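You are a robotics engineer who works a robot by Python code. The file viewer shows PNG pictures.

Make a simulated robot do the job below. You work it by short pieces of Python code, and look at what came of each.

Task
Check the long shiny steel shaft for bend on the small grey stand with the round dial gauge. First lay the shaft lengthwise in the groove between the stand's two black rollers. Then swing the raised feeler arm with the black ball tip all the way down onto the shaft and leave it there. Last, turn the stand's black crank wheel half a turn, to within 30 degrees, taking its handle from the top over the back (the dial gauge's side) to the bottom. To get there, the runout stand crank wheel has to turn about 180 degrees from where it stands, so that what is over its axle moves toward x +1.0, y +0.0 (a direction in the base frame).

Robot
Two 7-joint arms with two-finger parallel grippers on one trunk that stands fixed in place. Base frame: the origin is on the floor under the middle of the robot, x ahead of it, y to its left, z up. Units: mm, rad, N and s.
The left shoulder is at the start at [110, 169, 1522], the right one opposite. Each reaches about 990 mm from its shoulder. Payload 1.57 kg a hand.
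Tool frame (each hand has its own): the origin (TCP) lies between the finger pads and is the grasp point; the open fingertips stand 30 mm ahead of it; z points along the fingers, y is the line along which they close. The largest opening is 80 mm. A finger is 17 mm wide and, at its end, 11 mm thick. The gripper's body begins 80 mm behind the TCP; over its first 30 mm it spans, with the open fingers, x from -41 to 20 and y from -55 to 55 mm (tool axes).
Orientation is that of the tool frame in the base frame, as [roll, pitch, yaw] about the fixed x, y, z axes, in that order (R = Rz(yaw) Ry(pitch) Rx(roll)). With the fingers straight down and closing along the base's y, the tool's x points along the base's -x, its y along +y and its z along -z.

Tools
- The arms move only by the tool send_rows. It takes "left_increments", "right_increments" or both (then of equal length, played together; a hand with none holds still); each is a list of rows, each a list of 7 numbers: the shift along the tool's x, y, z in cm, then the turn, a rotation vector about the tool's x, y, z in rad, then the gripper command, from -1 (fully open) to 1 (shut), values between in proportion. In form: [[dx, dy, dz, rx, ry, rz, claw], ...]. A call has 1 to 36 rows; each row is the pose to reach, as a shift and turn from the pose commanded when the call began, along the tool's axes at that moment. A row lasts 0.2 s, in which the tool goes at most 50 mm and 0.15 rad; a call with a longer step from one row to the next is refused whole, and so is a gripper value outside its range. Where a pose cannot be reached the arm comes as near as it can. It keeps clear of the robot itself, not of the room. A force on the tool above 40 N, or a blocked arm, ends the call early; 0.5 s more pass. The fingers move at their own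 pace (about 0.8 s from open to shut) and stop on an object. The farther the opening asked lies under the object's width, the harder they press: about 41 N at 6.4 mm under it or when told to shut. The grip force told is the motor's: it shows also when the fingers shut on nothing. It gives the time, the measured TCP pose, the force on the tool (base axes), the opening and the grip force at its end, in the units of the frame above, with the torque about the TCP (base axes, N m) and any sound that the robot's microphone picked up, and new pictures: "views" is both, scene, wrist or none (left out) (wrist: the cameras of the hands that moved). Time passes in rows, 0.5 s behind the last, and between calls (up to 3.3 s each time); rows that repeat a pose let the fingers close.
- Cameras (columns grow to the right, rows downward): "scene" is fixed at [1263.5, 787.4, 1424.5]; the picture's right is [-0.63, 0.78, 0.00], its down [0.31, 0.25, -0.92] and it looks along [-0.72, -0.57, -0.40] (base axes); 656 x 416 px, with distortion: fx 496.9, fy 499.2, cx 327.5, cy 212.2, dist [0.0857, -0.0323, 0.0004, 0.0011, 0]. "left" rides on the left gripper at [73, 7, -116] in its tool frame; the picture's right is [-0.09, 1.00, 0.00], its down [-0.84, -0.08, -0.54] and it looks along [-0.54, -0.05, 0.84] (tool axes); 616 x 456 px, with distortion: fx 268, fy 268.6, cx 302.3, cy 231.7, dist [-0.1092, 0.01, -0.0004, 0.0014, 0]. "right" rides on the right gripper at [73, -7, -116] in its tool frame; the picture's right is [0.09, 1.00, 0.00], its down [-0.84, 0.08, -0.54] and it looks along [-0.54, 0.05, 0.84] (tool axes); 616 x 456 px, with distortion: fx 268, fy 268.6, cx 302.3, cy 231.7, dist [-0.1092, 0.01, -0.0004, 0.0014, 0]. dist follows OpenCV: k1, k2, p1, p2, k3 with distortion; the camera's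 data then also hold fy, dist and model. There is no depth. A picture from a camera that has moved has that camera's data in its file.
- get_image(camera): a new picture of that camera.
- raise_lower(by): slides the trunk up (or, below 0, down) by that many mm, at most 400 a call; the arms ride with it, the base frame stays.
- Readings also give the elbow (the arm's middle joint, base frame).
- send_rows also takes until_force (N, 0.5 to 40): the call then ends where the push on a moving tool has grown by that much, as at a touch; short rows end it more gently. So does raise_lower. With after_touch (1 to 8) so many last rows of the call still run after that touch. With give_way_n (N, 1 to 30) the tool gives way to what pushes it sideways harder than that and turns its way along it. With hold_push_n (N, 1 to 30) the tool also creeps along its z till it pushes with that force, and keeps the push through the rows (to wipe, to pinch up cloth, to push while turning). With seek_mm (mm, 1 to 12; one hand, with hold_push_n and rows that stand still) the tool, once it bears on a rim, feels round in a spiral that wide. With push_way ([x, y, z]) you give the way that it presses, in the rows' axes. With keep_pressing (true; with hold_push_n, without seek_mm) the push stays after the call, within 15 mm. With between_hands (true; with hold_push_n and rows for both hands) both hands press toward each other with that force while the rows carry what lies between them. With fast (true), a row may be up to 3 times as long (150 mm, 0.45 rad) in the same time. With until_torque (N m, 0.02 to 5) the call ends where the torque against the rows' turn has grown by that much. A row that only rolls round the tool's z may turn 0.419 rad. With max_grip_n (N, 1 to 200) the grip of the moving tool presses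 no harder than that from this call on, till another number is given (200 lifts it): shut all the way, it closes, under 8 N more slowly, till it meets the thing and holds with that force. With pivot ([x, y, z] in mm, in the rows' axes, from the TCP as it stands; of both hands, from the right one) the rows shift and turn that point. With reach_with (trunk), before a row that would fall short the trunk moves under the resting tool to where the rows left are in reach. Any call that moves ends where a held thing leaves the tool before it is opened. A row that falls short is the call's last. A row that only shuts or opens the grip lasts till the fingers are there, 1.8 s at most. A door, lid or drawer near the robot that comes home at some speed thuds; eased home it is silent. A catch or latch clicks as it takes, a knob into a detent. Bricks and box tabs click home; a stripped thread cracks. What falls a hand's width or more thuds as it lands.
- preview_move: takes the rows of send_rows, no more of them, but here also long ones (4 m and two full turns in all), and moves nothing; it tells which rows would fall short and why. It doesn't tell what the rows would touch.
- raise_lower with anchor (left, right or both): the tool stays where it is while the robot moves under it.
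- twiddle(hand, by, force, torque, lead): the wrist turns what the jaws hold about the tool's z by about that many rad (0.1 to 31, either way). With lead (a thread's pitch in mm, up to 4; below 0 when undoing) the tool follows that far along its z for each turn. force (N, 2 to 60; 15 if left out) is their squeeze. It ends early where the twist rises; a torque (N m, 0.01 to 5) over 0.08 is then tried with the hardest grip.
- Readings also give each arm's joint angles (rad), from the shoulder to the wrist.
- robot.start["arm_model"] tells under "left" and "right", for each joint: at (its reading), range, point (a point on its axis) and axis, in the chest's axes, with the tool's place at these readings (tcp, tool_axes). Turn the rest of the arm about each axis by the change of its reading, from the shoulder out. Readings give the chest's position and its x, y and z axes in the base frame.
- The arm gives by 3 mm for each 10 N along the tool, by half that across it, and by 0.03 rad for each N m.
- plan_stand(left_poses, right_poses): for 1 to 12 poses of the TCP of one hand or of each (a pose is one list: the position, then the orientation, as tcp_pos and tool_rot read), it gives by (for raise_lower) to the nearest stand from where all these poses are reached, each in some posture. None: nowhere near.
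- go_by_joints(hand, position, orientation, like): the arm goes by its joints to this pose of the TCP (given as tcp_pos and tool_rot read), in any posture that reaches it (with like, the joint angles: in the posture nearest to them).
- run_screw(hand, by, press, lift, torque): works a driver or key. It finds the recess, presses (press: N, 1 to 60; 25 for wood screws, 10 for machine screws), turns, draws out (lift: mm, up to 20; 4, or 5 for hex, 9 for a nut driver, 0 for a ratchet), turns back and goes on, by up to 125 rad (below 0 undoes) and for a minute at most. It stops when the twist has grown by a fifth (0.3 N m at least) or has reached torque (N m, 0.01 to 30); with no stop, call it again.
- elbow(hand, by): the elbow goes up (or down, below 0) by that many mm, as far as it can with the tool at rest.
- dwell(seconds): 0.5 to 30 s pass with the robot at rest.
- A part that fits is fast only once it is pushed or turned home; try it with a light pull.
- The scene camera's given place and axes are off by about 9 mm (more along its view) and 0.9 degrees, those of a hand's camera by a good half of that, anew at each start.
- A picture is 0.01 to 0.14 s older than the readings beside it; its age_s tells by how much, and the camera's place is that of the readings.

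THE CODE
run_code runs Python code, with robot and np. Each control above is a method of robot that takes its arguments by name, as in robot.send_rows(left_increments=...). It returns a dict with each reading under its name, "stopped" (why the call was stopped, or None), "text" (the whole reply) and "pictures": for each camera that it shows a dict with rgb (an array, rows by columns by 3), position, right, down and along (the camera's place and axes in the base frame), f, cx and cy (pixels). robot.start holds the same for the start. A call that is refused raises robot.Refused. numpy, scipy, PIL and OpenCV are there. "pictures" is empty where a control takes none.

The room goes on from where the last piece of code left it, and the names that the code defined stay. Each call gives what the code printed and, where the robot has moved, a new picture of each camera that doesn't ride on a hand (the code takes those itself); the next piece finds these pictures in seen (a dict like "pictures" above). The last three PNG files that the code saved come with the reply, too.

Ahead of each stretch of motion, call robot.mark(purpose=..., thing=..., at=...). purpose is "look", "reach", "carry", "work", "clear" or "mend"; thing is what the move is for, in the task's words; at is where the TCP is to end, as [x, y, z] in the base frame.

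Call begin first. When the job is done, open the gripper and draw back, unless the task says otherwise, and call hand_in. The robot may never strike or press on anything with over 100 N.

Request:
begin()

```text
The code runs in /workdir/runs/start0.
time_s: 0.0
left_tcp_pos: [530.4, 560.4, 1188.0]
left_tool_rot: [-3.139, -0.002, 3.14]
left_wrist_force: [-0.6, -0.2, -1.1]
left_wrist_torque: [-0.01, 0.0, 0.0]
left_width: 80.0
left_gripper_force: 0.1
left_joint angles: [1.45, 0.588, -0.457, 0.054, 0.161, -0.634, -0.49]
left_elbow: [356.0, 466.9, 1432.1]
right_tcp_pos: [689.0, -239.5, 1287.9]
right_tool_rot: [3.141, 0.001, -3.141]
right_wrist_force: [0.6, 0.7, 0.9]
right_wrist_torque: [0.0, 0.02, 0.0]
right_width: 79.9
right_gripper_force: 0.2
right_joint angles: [0.585, 0.651, -0.286, 0.051, 0.234, -0.693, 0.073]
right_elbow: [493.2, -254.1, 1505.3]
trunk travel left (down, up): [-835.0, 55.0]
chest position: [4.6, 1.2, 1435.8]
chest axes: [[1.0, 0.0, -0.0031], [0.0, 1.0, -0.0008], [0.0031, 0.0008, 1.0]]
at 0 s; pictures: scene
```

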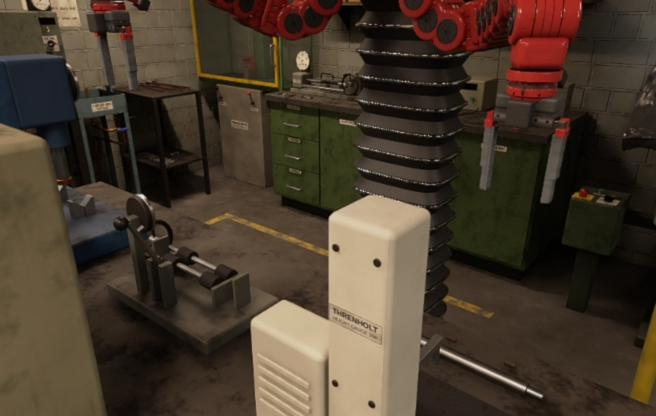

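```python
from PIL import Image
import cv2, json
print(robot.start.keys())
print(robot.start['arm_model'])
P={}
for c in ['scene','left','right']:
    r=robot.get_image(camera=c)
    p=r['pictures'][c]; P[c]=p
    print(c,{k:v for k,v in p.items() if k!='rgb'})
    Image.fromarray(p['rgb']).resize((p['rgb'].shape[1]*2,p['rgb'].shape[0]*2),Image.LANCZOS).save(c+'.png')
```

```text
dict_keys(['stopped', 'text', 'time_s', 'left_tcp_pos', 'left_tool_rot', 'left_wrist_force', 'left_wrist_torque', 'left_width', 'left_gripper_force', 'left_joint angles', 'left_elbow', 'right_tcp_pos', 'right_tool_rot', 'right_wrist_force', 'right_wrist_torque', 'right_width', 'right_gripper_force', 'right_joint angles', 'right_elbow', 'trunk travel left (down, up)', 'chest position', 'chest axes', 'pictures', 'arm_model'])
{'left': {'at': [1.45054, 0.5873, -0.45745, 0.05498, 0.16127, -0.63408, -0.49096], 'range': [[-2.46091, 2.46091], [-0.41888, 0.64577], [-0.62832, 0.62832], [-0.29671, 0.64577], [-2.86234, 2.86234], [-0.68068, 0.68068], [-3.00197, 3.00197]], 'point': [[105.3, 168.1, 86.0], [116.0, 252.7, -69.0], [154.1, 356.1, -48.1], [350.2, 466.9, -2.3], [398.1, 492.5, 16.7], [522.4, 558.9, -28.4], [522.7, 558.9, -88.4]], 'axis': [[-0.0031, -0.0008, 1.0], [2.9783, -0.36, 0.0088], [-0.0516, -0.3787, 1.9631], [2.0499, -3.3823, -0.5986], [-0.8321, -0.4459, -0.3298], [1.4152, -2.6452, 0.0059], [-0.0051, -0.0005, 1.0]], 'slides': [False, False, False, False, False, False, False], 'tcp': [523.5, 559.0, -243.4], 'tool_axes': [[-1.0, -0.0003, -0.0051], [-0.0003, 1.0, 0.0005], [0.0051, 0.0005, -1.0]]}, 'right': {'at': [0.58381, 0.65031, -0.28693, 0.04992, 0.23457, -0.69307, 0.07278], 'range': [[-2.46091, 2.46091], [-0.41888, 0.64577], [-0.62832, 0.62832], [-0.29671, 0.64577], [-2.86234, 2.86234], [-0.68068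, 0.68068], [-3.00197, 3.00197]], 'point': [[105.3, -170.6, 85.8], [181.2, -220.3, -60.3], [277.4, -264.5, -18.1], [489.7, -255.8, 70.0], [539.6, -252.2, 98.3], [680.5, -241.8, 70.9], [680.9, -241.7, 10.9]], 'axis': [[0.0031, 0.0008, -1.0], [-1.6538, -2.503, -0.0071], [0.6248, -0.4076, -1.8557], [-0.1725, -3.915, 0.8018], [0.8681, 0.0626, 0.4924], [0.2191, -2.992, -0.0058], [0.0065, 0.0024, -1.0]], 'slides': [False, False, False, False, False, False, False], 'tcp': [681.9, -241.3, -144.1], 'tool_axes': [[-1.0, -0.0004, -0.0065], [-0.0004, 1.0, 0.0024], [0.0065, 0.0024, -1.0]]}}
scene {'position': array([1263.5,  787.4, 1424.5]), 'right': array([-0.6263,  0.7796,  0.    ]), 'down': array([ 0.3091,  0.2484, -0.918 ]), 'along': array([-0.7156, -0.575 , -0.3965]), 'f': 496.9, 'cx': 327.5, 'cy': 212.2, 'fy': 499.2, 'dist': array([ 0.0857, -0.0323,  0.0004,  0.0011,  0.    ]), 'model': 'radial', 'age_s': 0.088}
left {'position': array([ 457.9,  568.4, 1304.6]), 'right': array([ 0.0913,  0.9958, -0.0017]), 'down': array([ 0.8374, -0.0758,  0.5414]), 'along': array([ 0.5391, -0.0509, -0.8408]), 'f': 268.0, 'cx': 302.3, 'cy': 231.7, 'fy': 268.6, 'dist': array([-0.1092,  0.01  , -0.0004,  0.0014,  0.    ]), 'model': 'radial', 'age_s': 0.078}
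right {'position': array([ 617.7, -246.6, 1403.2]), 'right': array([-9.390e-02,  9.956e-01,  7.000e-04]), 'down': array([0.8366, 0.0785, 0.5422]), 'along': array([ 0.5397,  0.0515, -0.8403]), 'f': 268.0, 'cx': 302.3, 'cy': 231.7, 'fy': 268.6, 'dist': array([-0.1092,  0.01  , -0.0004,  0.0014,  0.    ]), 'model': 'radial', 'age_s': 0.074}
at 0 s; pictures: scene.png, left.png, right.png
```

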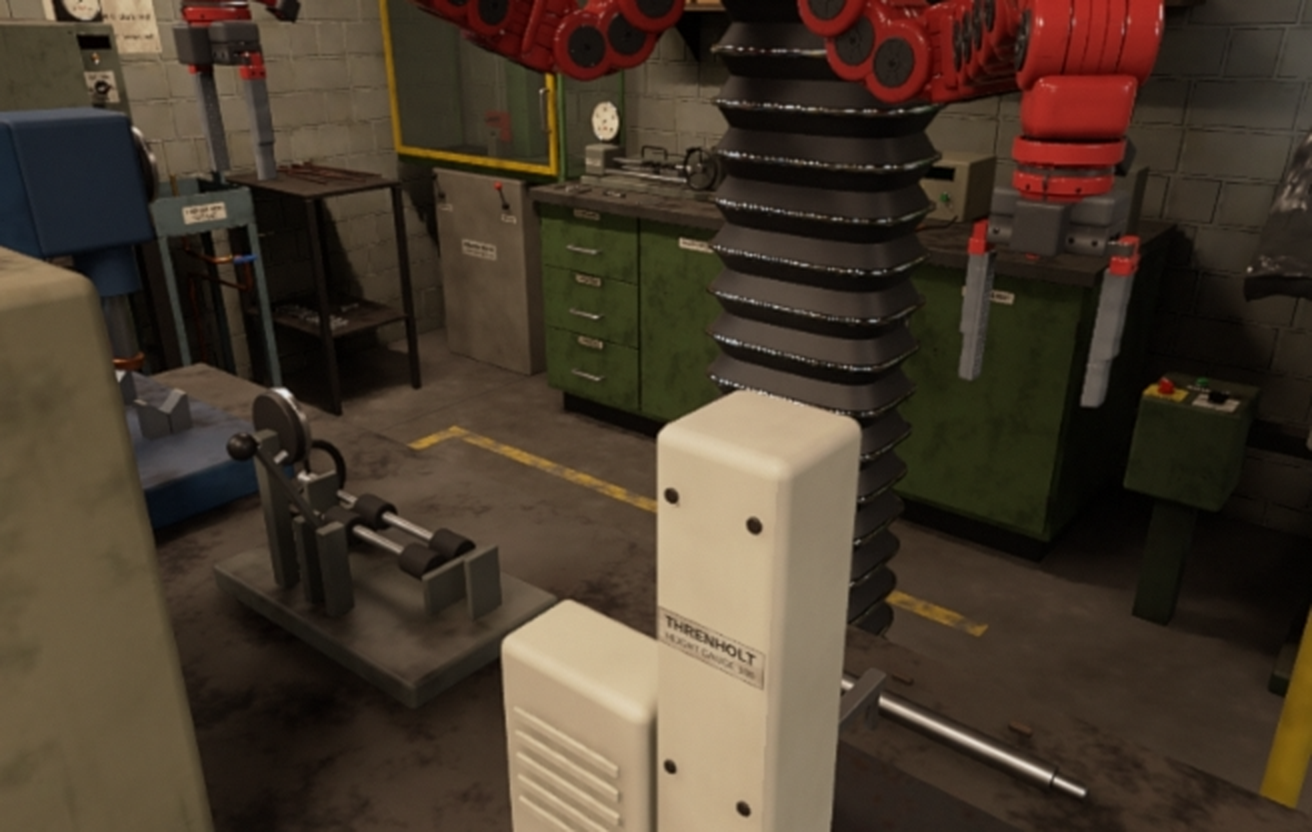

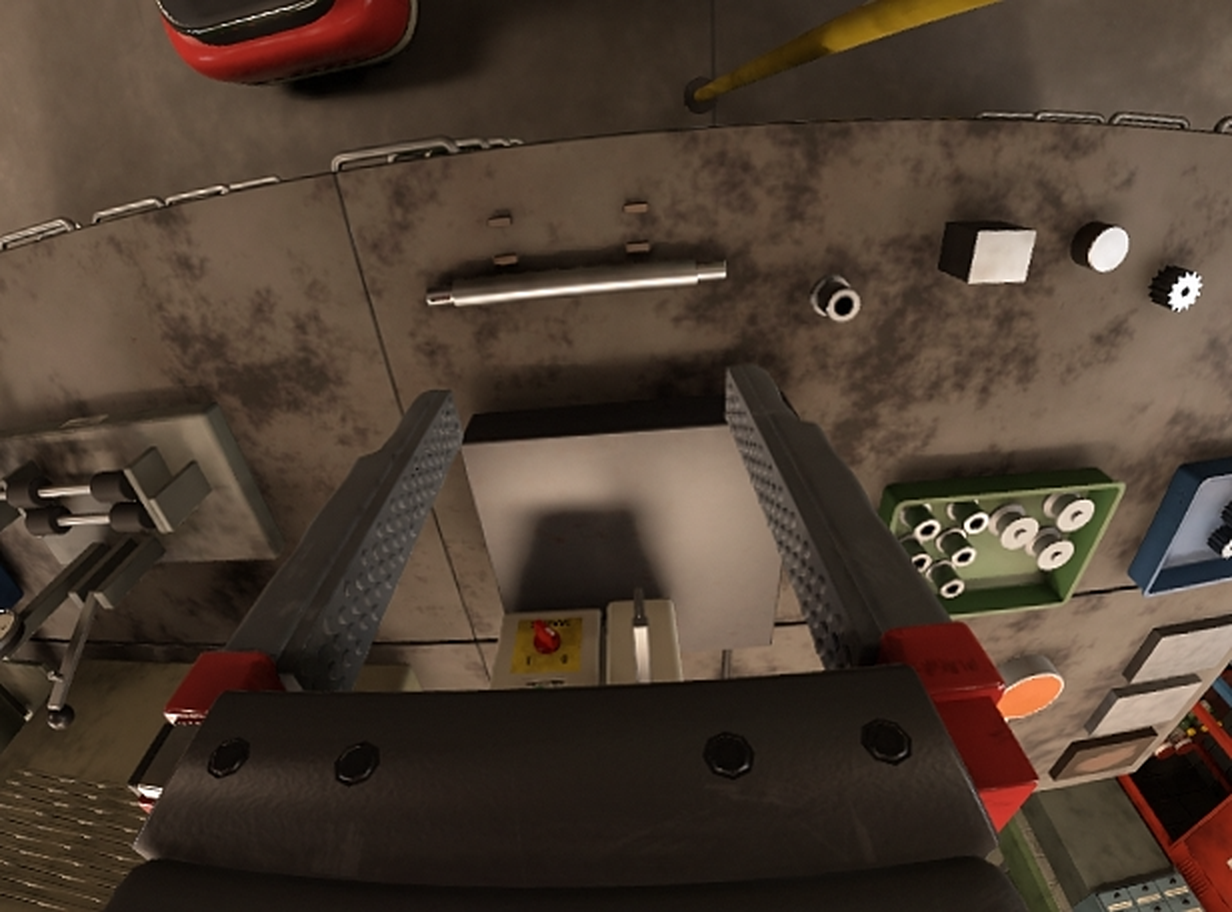

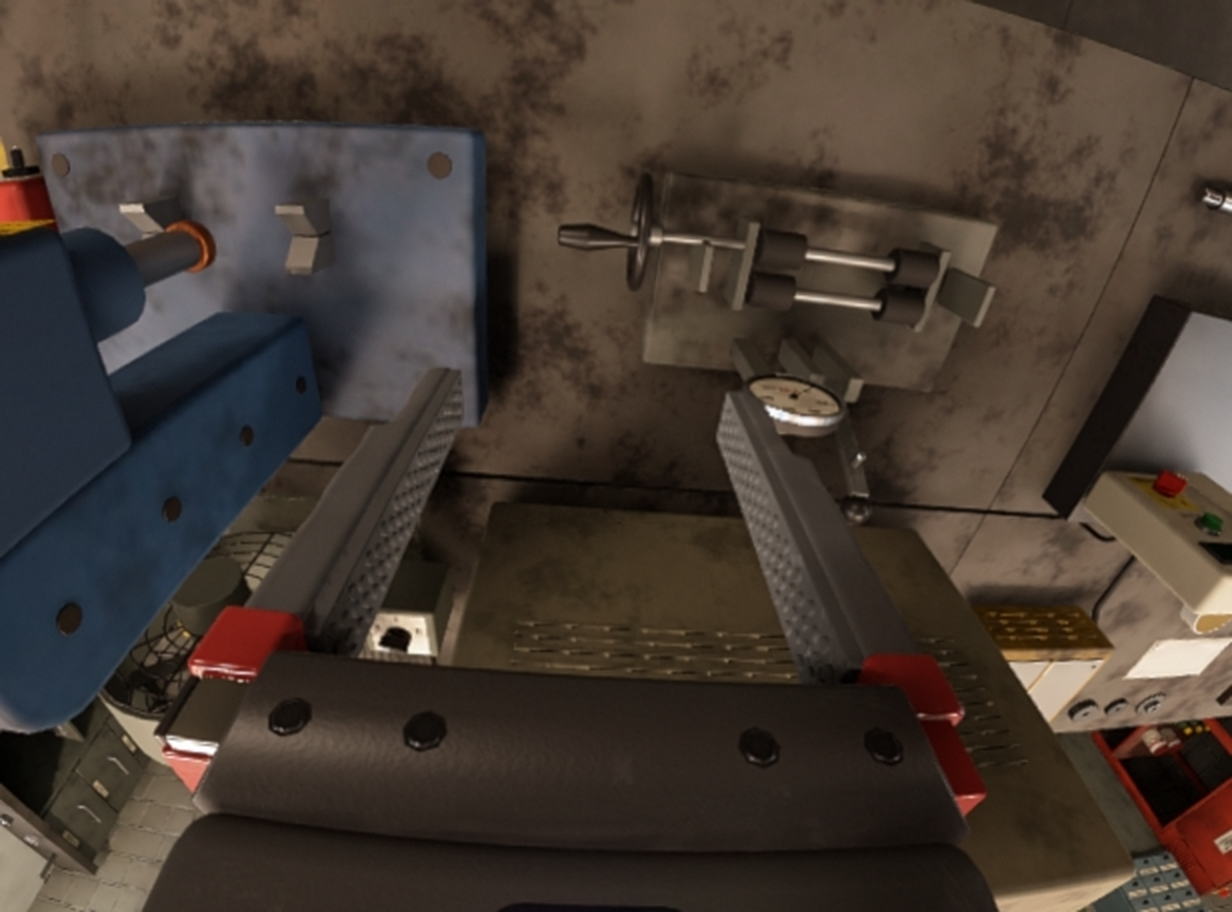

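```python
from scipy.spatial.transform import Rotation as Rot
from PIL import ImageDraw
def K(p): return np.array([[p['f'],0,p['cx']],[0,p['fy'],p['cy']],[0,0,1.]])
def RC(p):
    M=np.array([p['right'],p['down'],p['along']]).T
    u,s,vt=np.linalg.svd(M); return u@vt
def ray(p,uv):
    q=cv2.undistortPointsIter(np.array([[uv]],float),K(p),np.array(p['dist'],float),None,None,(cv2.TERM_CRITERIA_COUNT|cv2.TERM_CRITERIA_EPS,100,1e-9))[0,0]
    d=RC(p)@np.array([q[0],q[1],1]); return np.array(p['position'],float),d/np.linalg.norm(d)
def proj(p,X):
    X=np.atleast_2d(np.array(X,float)); c=(X-p['position'])@RC(p)
    return cv2.projectPoints(c,np.zeros(3),np.zeros(3),K(p),np.array(p['dist'],float))[0][:,0]
def tri(*obs):
    A=np.zeros((3,3));b=np.zeros(3)
    for p,uv in obs:
        o,d=ray(p,uv);M=np.eye(3)-np.outer(d,d);A+=M;b+=M@o
    X=np.linalg.solve(A,b)
    return X.round(1),[ (proj(p,X)[0]-uv).round(1).tolist() for p,uv in obs]
def onz(p,uv,z):
    o,d=ray(p,uv); return o+d*(z-o[2])/d[2]
def crop(p,box,s,name,gain=1.0,pts=None,step=10):
    x0,y0,x1,y1=box
    a=(np.clip((p['rgb'][y0:y1,x0:x1]/255.)**(1/gain),0,1)*255).astype(np.uint8)
    im=Image.fromarray(a).resize(((x1-x0)*s,(y1-y0)*s),Image.BICUBIC)
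    d=ImageDraw.Draw(im)
    for x in range((x0//step+1)*step,x1,step):
        X=(x-x0+.5)*s; d.line([X,0,X,8],fill=(0,255,255)); d.text((X+2,8),str(x),fill=(0,255,255))
    for y in range((y0//step+1)*step,y1,step):
        Y=(y-y0+.5)*s; d.line([0,Y,8,Y],fill=(0,255,255)); d.text((10,Y-5),str(y),fill=(0,255,255))
    for x in range((x0//step+1)*step,x1,step):
        for y in range((y0//step+1)*step,y1,step):
            X=(x-x0+.5)*s;Y=(y-y0+.5)*s; d.point([X,Y],fill=(0,255,255))
    if pts is not None:
        for u,v in pts:
            X=(u-x0+.5)*s;Y=(v-y0+.5)*s; d.ellipse([X-2,Y-2,X+2,Y+2],outline=(255,0,0))
    im.save(name)
P0=dict(P)
crop(P['scene'],(100,180,290,360),6,'a.png',1.5)
crop(P['right'],(270,75,510,275),5,'b.png',1.3)
crop(P['left'],(0,190,160,380),6,'c.png',1.3)
```

```text
at 0 s; pictures: a.png, b.png, c.png
```

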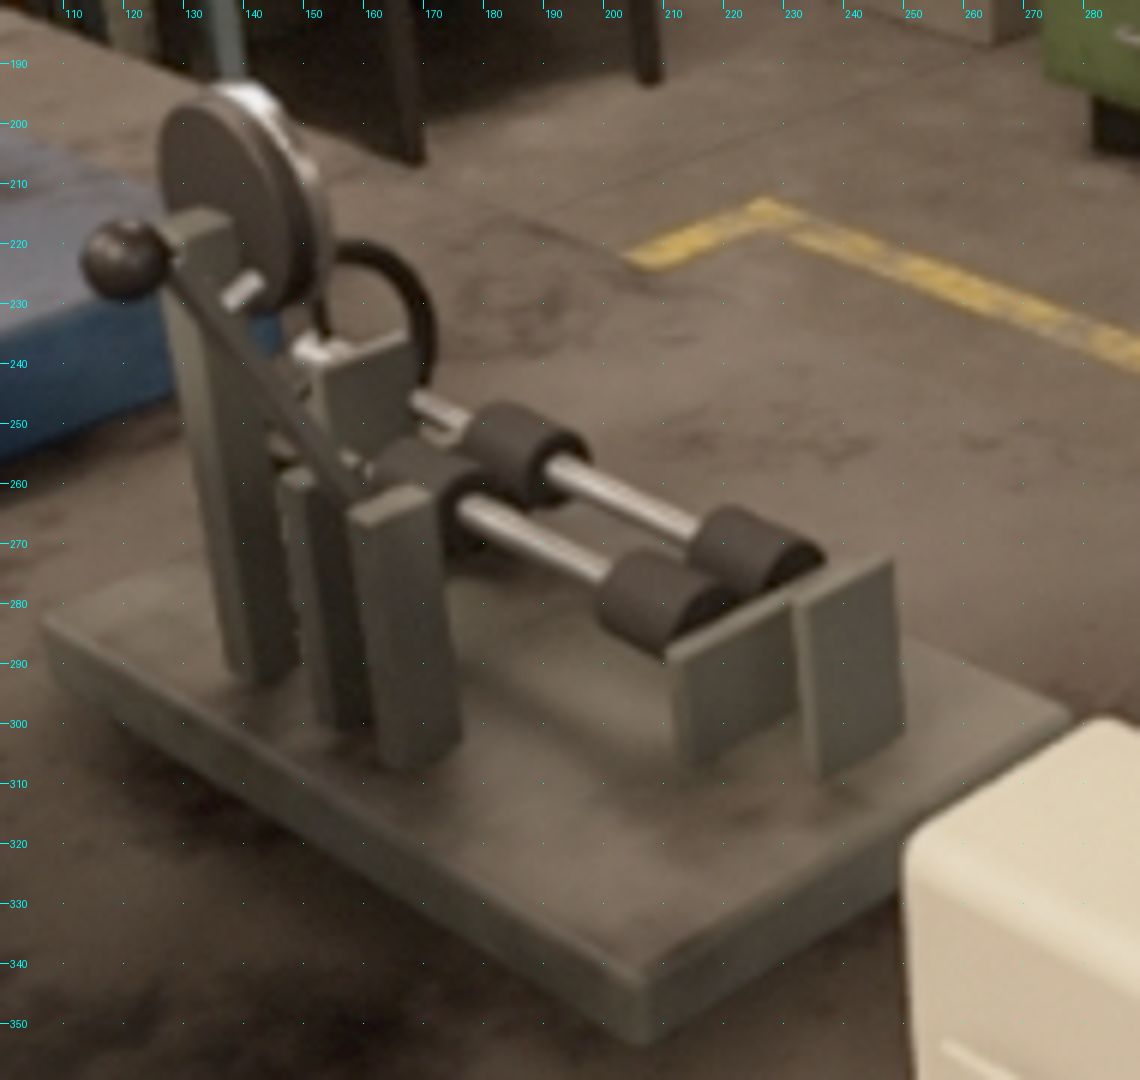

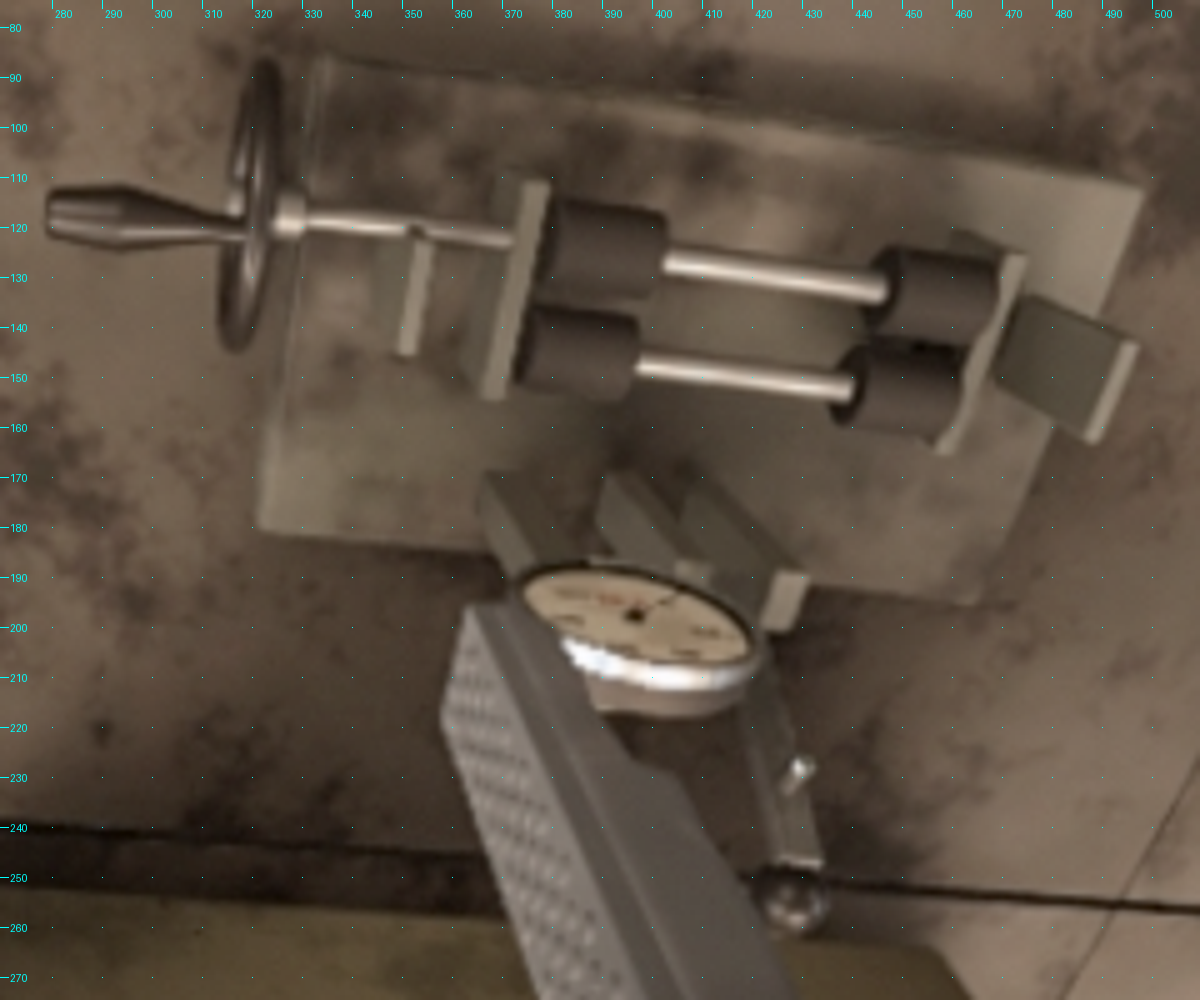

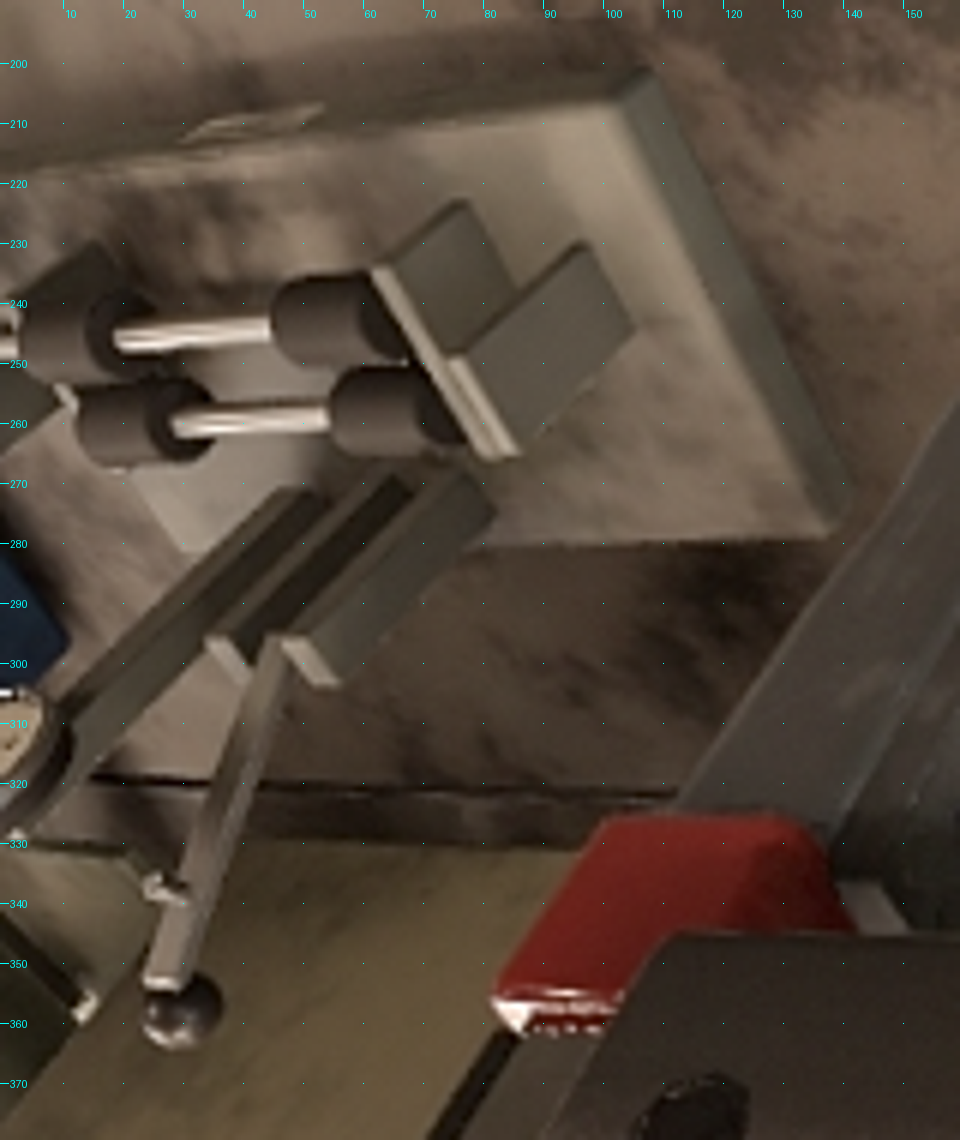

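```python
S,L,R=P0['scene'],P0['left'],P0['right']
obs={
'ball':[(S,(120.3,222.8)),(L,(29.8,358.2)),(R,(428.5,255.3))],
'base_near_left':[(S,(278,298.3)),(L,(101.8,206.8)),(R,(498,112.5))],
'base_far_left':[(S,(206,342.5)),(L,(138,278.3)),(R,(464.5,195))],
'base_far_right':[(S,(106,282.5)),(R,(321.3,180.5))],
'stopL_top_near':[(S,(247.7,272.3)),(L,(75.3,249.3)),(R,(495.5,143.3))],
'stopL_top_far':[(S,(232,279.7)),(L,(85,264.7)),(R,(488,162.7))],
'plateL_top_far':[(S,(211.3,288.8)),(L,(81.7,265.8)),(R,(457.8,165))],
'plateL_top_near':[(L,(62.8,234)),(R,(472.7,125.7))],
'post_top':[(S,(164.5,263.5)),(L,(51.3,299.8)),(R,(426.5,195))],
'stopR_top_far':[(S,(152.5,241)),(R,(351,145.3))],
'stopR_top_near':[(S,(166.5,235)),(R,(354.7,122.3))],
'pin_tip':[(S,(142.3,225.8)),(L,(25,337)),(R,(430,228))],
}
for k,o in obs.items(): print(k,*tri(*o), tri(*o[-2:])[0])
crop(L,(200,90,380,170),6,'a.png',1.2)
crop(S,(410,320,560,410),7,'b.png',1.4)
crop(R,(566,70,616,130),8,'c.png',1.3)
```

```text
ball [ 860.9  -13.9 1061.2] [[-2.7, -4.9], [4.0, -2.5], [0.5, -1.5]] [ 859.5  -18.1 1068.1]
base_near_left [646.5 153.9 857.3] [[-2.4, -2.2], [3.0, -1.7], [0.6, -0.2]] [647.2 149.5 861.9]
base_far_left [831.5 152.7 859.5] [[-3.7, -2.6], [2.3, -2.3], [1.2, -0.0]] [832.2 147.9 863.8]
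base_far_right [ 831.4 -181.8  852.1] [[-2.3, -0.1], [1.2, -1.6]] [ 831.4 -181.8  852.1]
stopL_top_near [694.5 119.8 930. ] [[-3.0, -3.1], [4.1, -2.3], [1.0, -0.7]] [695.1 114.  935.7]
stopL_top_far [732.3 119.3 930.6] [[-2.3, -3.1], [3.6, -1.9], [0.4, -0.5]] [732.1 114.7 936.1]
plateL_top_far [752.5  77.6 904.4] [[-2.7, -3.2], [3.3, -2.4], [0.7, -0.1]] [752.5  72.9 910.3]
plateL_top_near [674.6  73.8 909.4] [[0.1, 0.2], [0.0, -0.2]] [674.6  73.8 909.4]
post_top [799.9   4.4 956.9] [[-2.8, -3.7], [3.5, -2.2], [0.8, -0.9]] [799.5  -0.  963.5]
stopR_top_far [ 731.6 -145.6  923.3] [[-2.2, 0.1], [1.6, -2.0]] [ 731.6 -145.6  923.3]
stopR_top_near [ 693.  -147.   922.8] [[-1.4, 0.2], [1.2, -1.4]] [ 693.  -147.   922.8]
pin_tip [ 821.8  -15.2 1039.2] [[-3.1, -3.9], [3.5, -2.4], [1.2, -1.5]] [ 821.7  -19.9 1045.1]
at 0 s; pictures: a.png, b.png, c.png
```

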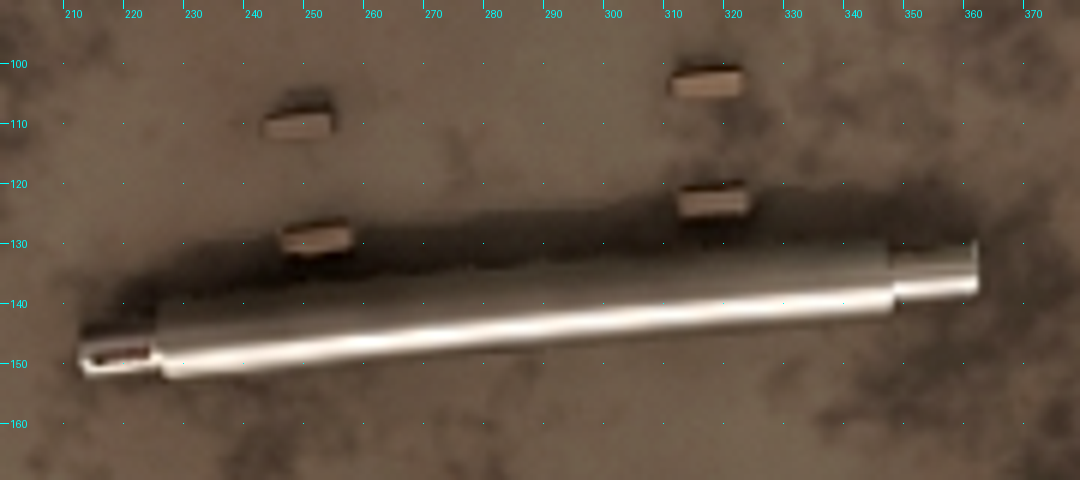

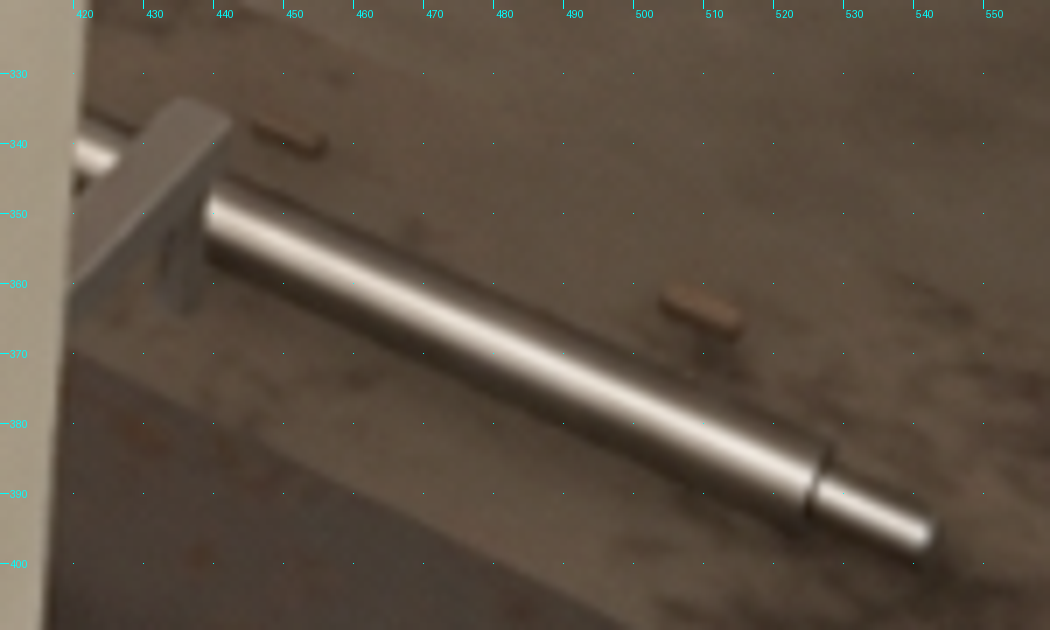

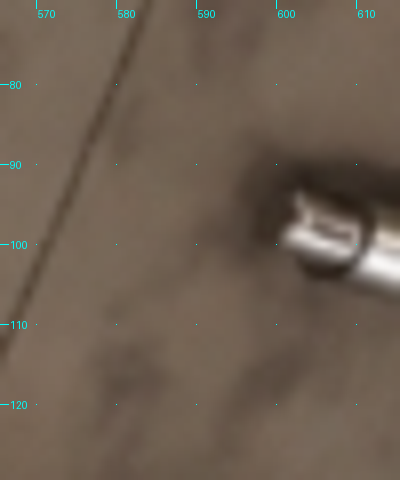

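```python
obs.update({
'shaft_endL':[(S,(542,396.3)),(L,(362.3,133.8))],
'shaft_shL':[(S,(526,389.3)),(L,(347.8,135.3))],
'shaft_endR':[(L,(213,147.8)),(R,(601.8,96.5))],
'shaft_shR':[(L,(225.5,146.3)),(R,(607,97.8))],
'chock1':[(S,(509.7,363.3)),(L,(317.3,103.3))],
'chock2':[(S,(451,338.7)),(L,(249,110.5))],
})
for k in list(obs)[-6:]: print(k,*tri(*obs[k]))
crop(S,(460,80,600,220),7,'a.png',1.3)
crop(S,(70,0,170,110),8,'b.png',1.3)
crop(L,(160,160,460,350),4,'c.png',1.3)
```

```text
shaft_endL [568.  660.2 841.8] [[-0.8, -0.1], [0.6, -0.2]]
shaft_shL [568.6 635.9 841.6] [[-0.9, -0.2], [0.8, -0.3]]
shaft_endR [565.5 403.2 848.5] [[-0.1, -0.2], [-0.0, 0.2]]
shaft_shR [565.3 424.3 845. ] [[-0.3, -0.8], [-0.1, 0.6]]
chock1 [514.1 589.6 833.2] [[-1.8, -0.5], [1.7, -0.6]]
chock2 [513.8 478.2 831.7] [[-2.6, -1.2], [2.8, -1.1]]
at 0 s; pictures: a.png, b.png, c.png
```

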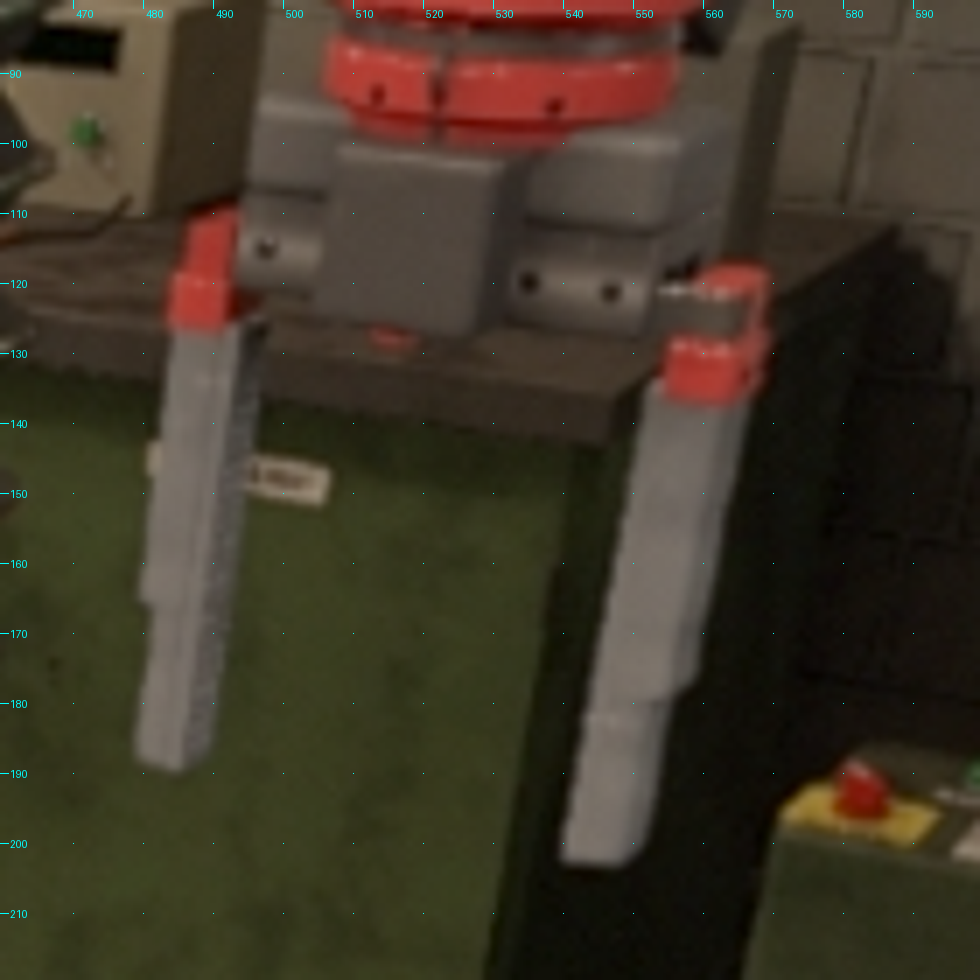

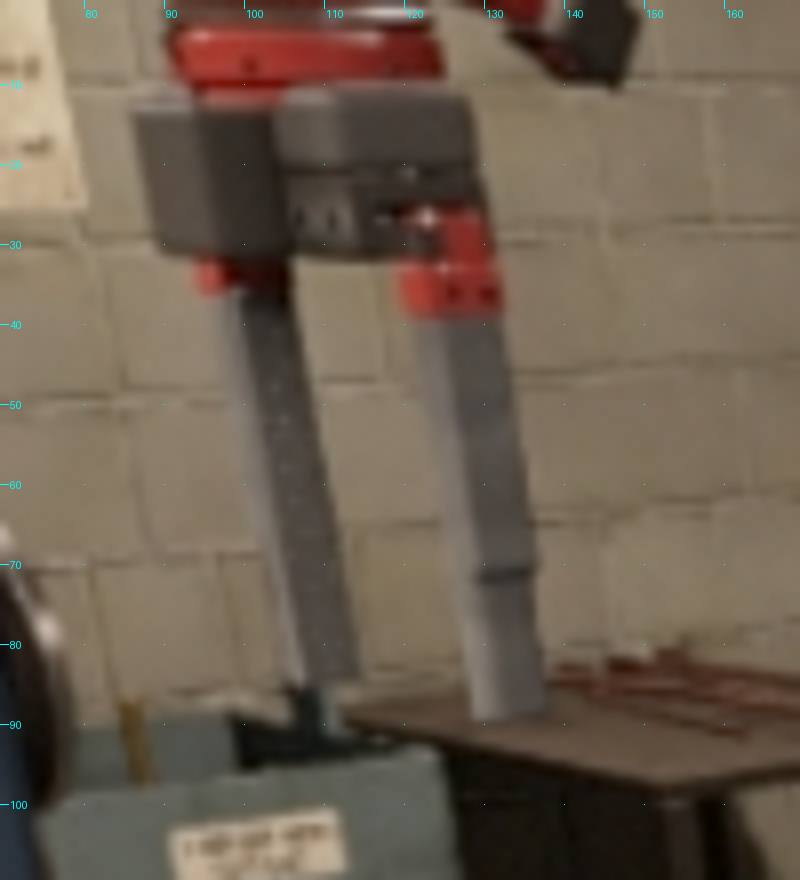

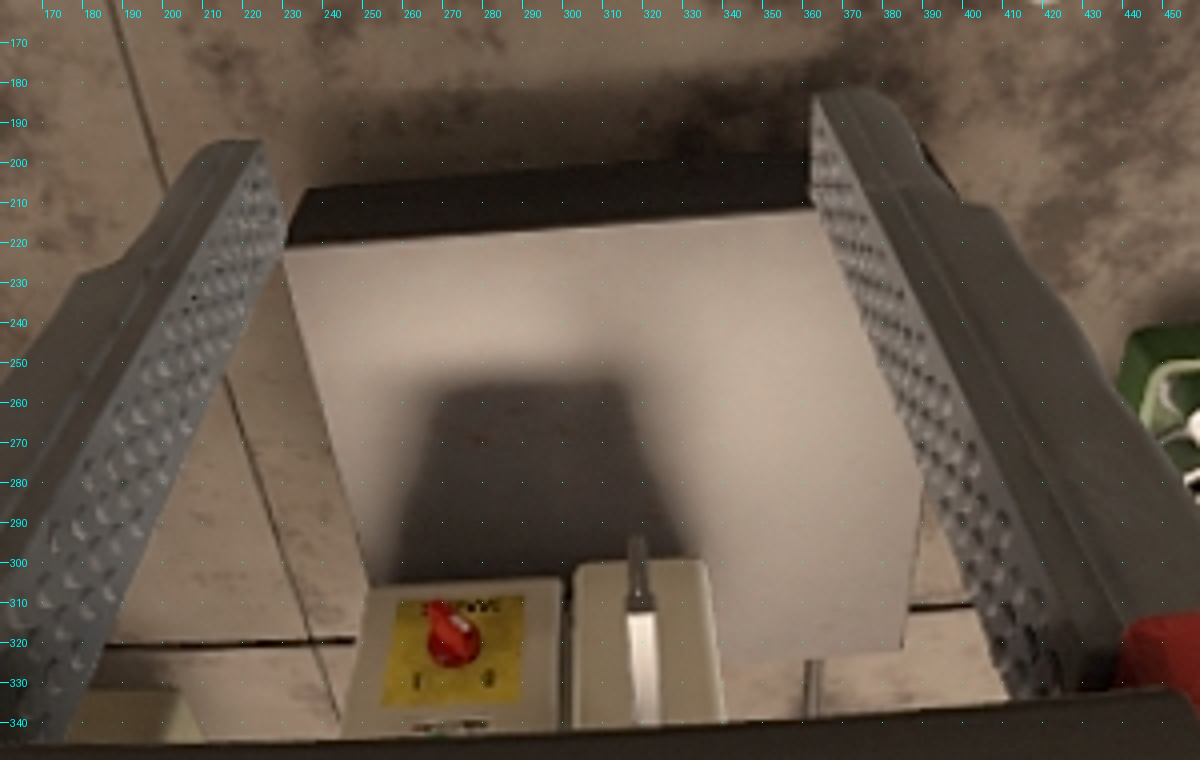

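```python
from scipy.optimize import least_squares
st=robot.start
def Rt(rpy): return Rot.from_euler('xyz',rpy).as_matrix()
def toolpt(r,h,v): return np.array(r[h+'_tcp_pos'])+Rt(r[h+'_tool_rot'])@np.array(v,float)
for c in P0: P0[c]['cam']=c
for h,p in (('left',L),('right',R)):
    for v in [(8.5,-40,30),(-8.5,-40,30),(8.5,40,30),(-8.5,40,30)]:
        print(h,v,proj(p,toolpt(st,h,v)).round(1))
    for v in [(0,-45.5,30),(0,45.5,30)]: print(' scene',proj(S,toolpt(st,h,v)).round(1))
crop(R,(190,170,250,230),12,'a.png',1.3)
crop(R,(340,180,400,240),12,'b.png',1.3)
im=Image.new('RGB',(1440,720))
crop(L,(190,180,250,240),12,'c.png',1.3); im.paste(Image.open('c.png'),(0,0))
crop(L,(345,170,405,230),12,'c.png',1.3); im.paste(Image.open('c.png'),(720,0)); im.save('c.png')
```

```text
left (8.5, -40, 30) [[233.1 194.8]]
left (-8.5, -40, 30) [[239.  219.2]]
left (8.5, 40, 30) [[366.8 183.6]]
left (-8.5, 40, 30) [[365.8 209.1]]
 scene [[484.7 180.3]]
 scene [[545.8 193.6]]
right (8.5, -40, 30) [[235.8 182.1]]
right (-8.5, -40, 30) [[236.8 208. ]]
right (8.5, 40, 30) [[370.9 193.8]]
right (-8.5, 40, 30) [[364.9 218.5]]
 scene [[107.2  76.9]]
 scene [[131.2  81.5]]
at 0 s; pictures: a.png, b.png, c.png
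```

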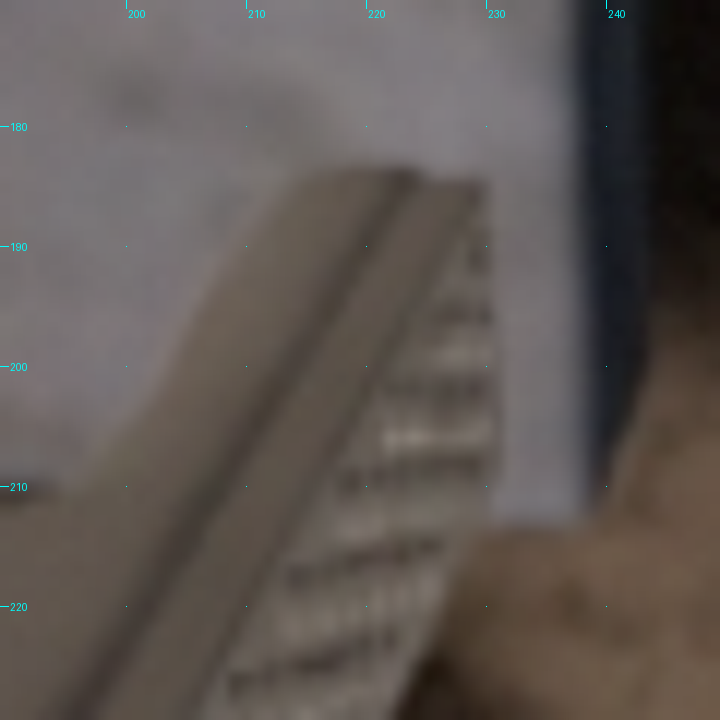

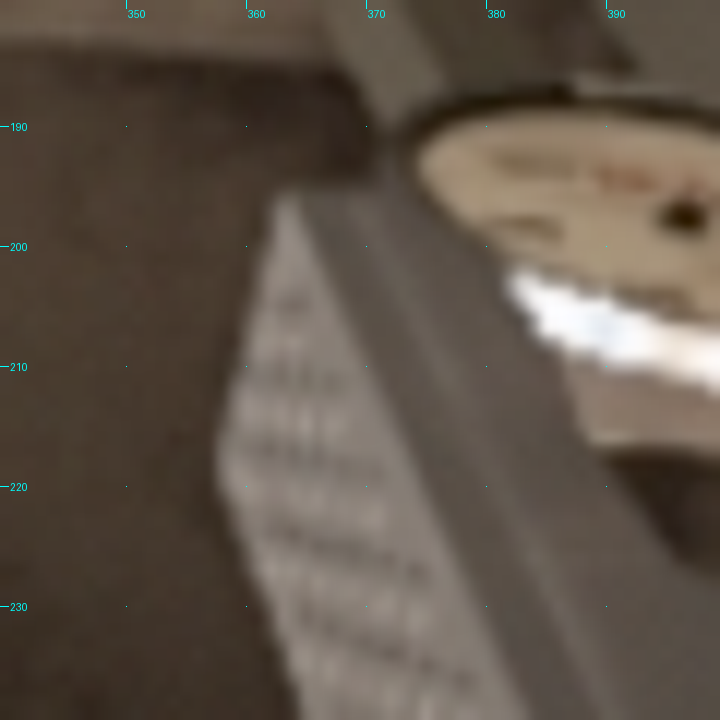

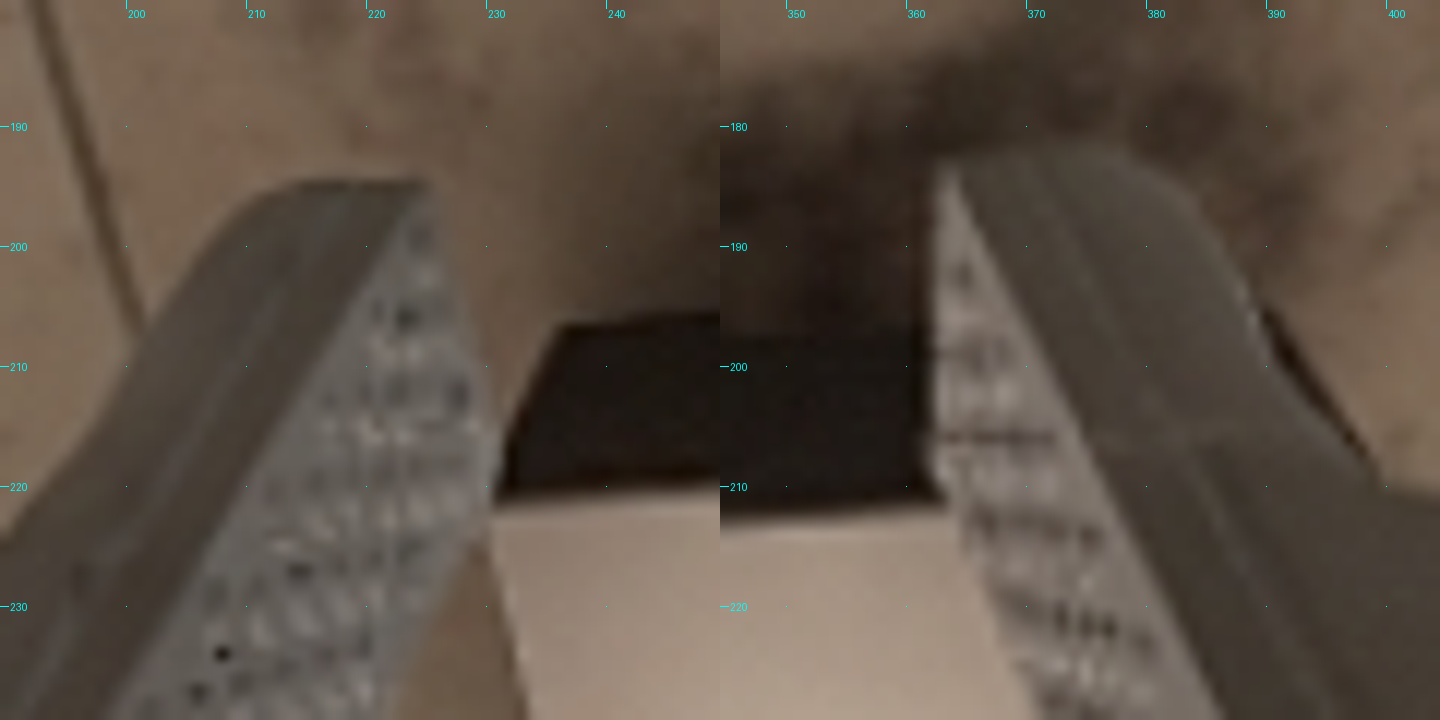

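```python
known=[(L,(225,194.5),toolpt(st,'left',(8.2,-40,30))),(L,(231,218),toolpt(st,'left',(-8.2,-40,30))),
(L,(362.8,182.8),toolpt(st,'left',(8.2,40,30))),(L,(362,207.5),toolpt(st,'left',(-8.2,40,30))),
(R,(230,184.5),toolpt(st,'right',(8.2,-40,30))),(R,(231.3,208.5),toolpt(st,'right',(-8.2,-40,30))),
(R,(363,195.3),toolpt(st,'right',(8.2,40,30))),(R,(357.3,218.5),toolpt(st,'right',(-8.2,40,30))),
(S,(484.3,188.3),toolpt(st,'left',(0,-45.5,30))),(S,(545.5,201.5),toolpt(st,'left',(0,45.5,30))),
(S,(109.8,84.5),toolpt(st,'right',(0,-45.5,30))),(S,(133,88.8),toolpt(st,'right',(0,45.5,30)))]
CAL={c:np.zeros(6) for c in ['scene','left','right']}
def corr(p,cal=None):
    e=(cal or CAL)[p['cam']]; M=RC(p); q=dict(p)
    q['position']=np.array(p['position'])+M@e[:3]
    M2=M@Rot.from_rotvec(e[3:]).as_matrix()
    q['right'],q['down'],q['along']=M2.T
    return q
same=[]  # (name a,name b,axis,sigma)
def bundle(verbose=True):
    names=list(obs); cams=list(CAL)
    x0=np.concatenate([CAL[c] for c in cams]+[tri(*[(corr(p),uv) for p,uv in obs[k]])[0] for k in names])
    def f(x):
        cal={c:x[6*i:6*i+6] for i,c in enumerate(cams)}; X=dict(zip(names,x[18:].reshape(-1,3))); r=[]
        cache={}
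        def cc(p):
            if id(p) not in cache: cache[id(p)]=corr(p,cal)
            return cache[id(p)]
        for c in cams:
            sp,sa=(7,0.011) if c=='scene' else (3.5,0.006)
            r+=list(cal[c][:3]/sp)+list(cal[c][3:]/sa)
        for k in names:
            for p,uv in obs[k]: r+=list((proj(cc(p),X[k])[0]-uv)/0.6)
        for p,uv,Y in known: r+=list((proj(cc(p),Y)[0]-uv)/0.8)
        for a,b,ax,s in same: r.append((X[a][ax]-X[b][ax])/s)
        return np.array(r)
    s=least_squares(f,x0,x_scale='jac',loss='soft_l1',f_scale=2)
    for i,c in enumerate(cams): CAL[c]=s.x[6*i:6*i+6]
    X=dict(zip(names,s.x[18:].reshape(-1,3)))
    if verbose:
        print('rms',np.sqrt(np.mean(s.fun**2)))
        for c in cams: print(c,CAL[c][:3].round(1),np.degrees(CAL[c][3:]).round(2))
        for k in names: print(k,X[k].round(1),[(proj(corr(p),X[k])[0]-uv).round(1).tolist() for p,uv in obs[k]])
        print([(proj(corr(p),Y)[0]-uv).round(1).tolist() for p,uv,Y in known])
    return X
same=[('base_near_left','base_far_left',2,.5),('base_far_right','base_far_left',2,.5),('shaft_endL','shaft_endR',2,.7),('shaft_shL','shaft_shR',2,.7),('shaft_shL','shaft_endL',2,.5),('chock1','chock2',2,.5),('stopL_top_near','stopL_top_far',2,.3),('stopR_top_near','stopR_top_far',2,.3),('plateL_top_far','plateL_top_near',2,.3)]
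X=bundle()
```

```text
rms 0.49465719690301174
scene [ 0.9 -8.2 -4.1] [ 0.27 -0.17  0.05]
left [4.4 0.9 4.5] [ 0.31 -0.27 -0.15]
right [ 3.4 -0.4 -2.7] [-0.03  0.23  0.27]
ball [ 860.3  -11.2 1066.9] [[0.2, -0.4], [0.5, 0.3], [-0.3, -0.2]]
base_near_left [645.5 156.6 866.4] [[-0.0, 0.3], [-0.5, 0.2], [0.4, 0.1]]
base_far_left [828.9 155.  866.5] [[-0.5, 0.5], [-0.3, -0.4], [0.5, -0.2]]
base_far_right [ 829.2 -179.6  866.5] [[0.3, 0.0], [-0.2, 0.2]]
stopL_top_near [693.4 122.1 937.7] [[-0.6, -0.1], [0.1, -0.1], [0.4, -0.2]]
stopL_top_far [731.  121.7 937.7] [[0.4, 0.2], [-0.1, 0.3], [-0.3, -0.1]]
plateL_top_far [751.   80.2 911.7] [[-0.0, 0.1], [-0.1, -0.4], [-0.0, 0.3]]
plateL_top_near [673.4  81.1 911.6] [[-0.0, 0.2], [0.1, -0.1]]
post_top [798.6   7.  963.7] [[0.0, -0.1], [0.1, 0.1], [-0.1, -0.1]]
stopR_top_far [ 730.1 -144.5  938.4] [[-0.2, -0.0], [0.1, -0.1]]
stopR_top_near [ 691.8 -145.6  938.4] [[0.4, -0.0], [-0.2, 0.2]]
pin_tip [ 821.   -12.7 1045.1] [[-0.3, 0.3], [-0.2, 0.2], [0.3, -0.3]]
shaft_endL [565.8 658.  853.1] [[0.1, -0.2], [-0.0, 0.1]]
shaft_shL [566.4 634.  853. ] [[0.2, -0.1], [-0.2, 0.1]]
shaft_endR [564.5 408.7 853.6] [[0.3, -0.2], [-0.6, -0.1]]
shaft_shR [564.3 429.6 852.8] [[-0.3, -0.3], [0.2, 0.6]]
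chock1 [513.5 588.6 845.2] [[-0.5, 0.2], [0.3, -0.3]]
chock2 [513.9 479.4 845.1] [[-0.5, -0.5], [0.6, -0.1]]
[[0.3, -0.4], [0.5, 0.2], [-0.5, -0.2], [-0.4, 0.5], [-0.1, -0.1], [-0.1, 0.3], [-0.1, -0.1], [0.2, 0.0], [0.7, -0.4], [0.3, 0.0], [-0.0, -0.3], [0.5, 0.1]]
at 0 s; pictures: none, as the robot has not moved
```

```python
Sc,Lc,Rc=corr(S),corr(L),corr(R)
def line2(p1,a1,b1,p2,a2,b2,ys):
    out=[]
    ns=[]
    for p,a,b in ((p1,a1,b1),(p2,a2,b2)):
        o,d1=ray(p,a);_,d2=ray(p,b);n=np.cross(d1,d2);n/=np.linalg.norm(n);ns.append((n,n@o))
    for y in ys:
        A=np.array([ns[0][0],ns[1][0],[0,1,0]]);out.append(np.linalg.solve(A,[ns[0][1],ns[1][1],y]).round(1))
    return out
print('near rod',line2(Sc,(191,257),(215,268.5),Rc,(403,127),(446,132.7),[-60,30]))
print('far rod',line2(Sc,(176.5,264),(200,276.2),Rc,(397,147.3),(440,152.3),[-60,30]))
print('rod ends',tri((Sc,(191,257)),(Lc,(19,246.3))),tri((Sc,(176.5,264)),(Lc,(29,260.3))))
print('dial',tri((Sc,(143,212)),(Rc,(396.5,197.5))))
print('scriber',tri((Sc,(438.5,335)),(Lc,(319.7,312.5))))
for uv in [(236,206.5),(362,198)]: print('plate foot',onz(Lc,uv,842))
for uv in [(322.5,86),(316.5,145),(327,117.5)]: print('wheel',onz(Rc,uv,905))
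for uv in [(279,117),(294,118),(318,120)]: print('handle',onz(Rc,uv,950))
for uv in [(243,67),(243,200)]: print('blue base',onz(Rc,uv,842))
# shaft diameter
for p,a,b in ((Sc,(480,362.3),(474.8,373.8)),(Lc,(290,133.8),(290.8,146.8))):
    o,d1=ray(p,a);_,d2=ray(p,b)
    for d in (d1,d2):
        n=np.cross(d,[0.005,1,0]);n/=np.linalg.norm(n);print('r',n@(np.array([565.2,533.3,853])-o))
Rg=np.array([[0,1,0],[1,0,0],[0,0,-1.]]).T
print(Rot.from_matrix(Rg).as_euler('xyz'))
e=list(Rot.from_matrix(Rg).as_euler('xyz'))
print(robot.plan_stand(left_poses=[[565,533,875]+e,[712,-11,945]+e,[860,-11,1090,np.pi,0,np.pi],[671,-11,980,np.pi,0,np.pi]],right_poses=[[692,-250,975]+e,[692,-250,880]+e,[740,-250,925]+e])['text'])
```

```text
near rod [array([693.9, -60. , 911.2]), array([693.5,  30. , 910.5])]
far rod [array([731.6, -60. , 910.4]), array([731.3,  30. , 908.6])]
rod ends (array([692.9, -61.5, 910.6]), [[-0.1, -0.1], [0.1, -0.1]]) (array([731. , -60.8, 910. ]), [[-0.1, -0.2], [0.2, -0.1]])
dial (array([ 776.,  -82., 1040.]), [[-0.1, 0.0], [0.1, -0.1]])
scriber (array([ 766.4,  567.6, 1040.4]), [[0.2, 0.1], [-0.1, 0.1]])
plate foot [683.59065472 419.85834437 842.        ]
plate foot [687.09657918 661.7224584  842.        ]
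wheel [ 643.20296714 -203.45504228  905.        ]
wheel [ 744.30371502 -201.74652392  905.        ]
wheel [ 693.74289939 -188.97636334  905.        ]
handle [ 692.89666114 -271.01797924  950.        ]
handle [ 692.41065835 -246.80589028  950.        ]
handle [ 691.99688027 -207.86788707  950.        ]
blue base [ 625.84051947 -349.51118987  842.        ]
blue base [ 902.052445   -352.39944515  842.        ]
r 8.056384397061377
r -13.090640902564889
r 9.381088118514738
r -11.36172084158534
[3.14159265 0.         1.57079633]
by: None
at 0 s; pictures: scene
```

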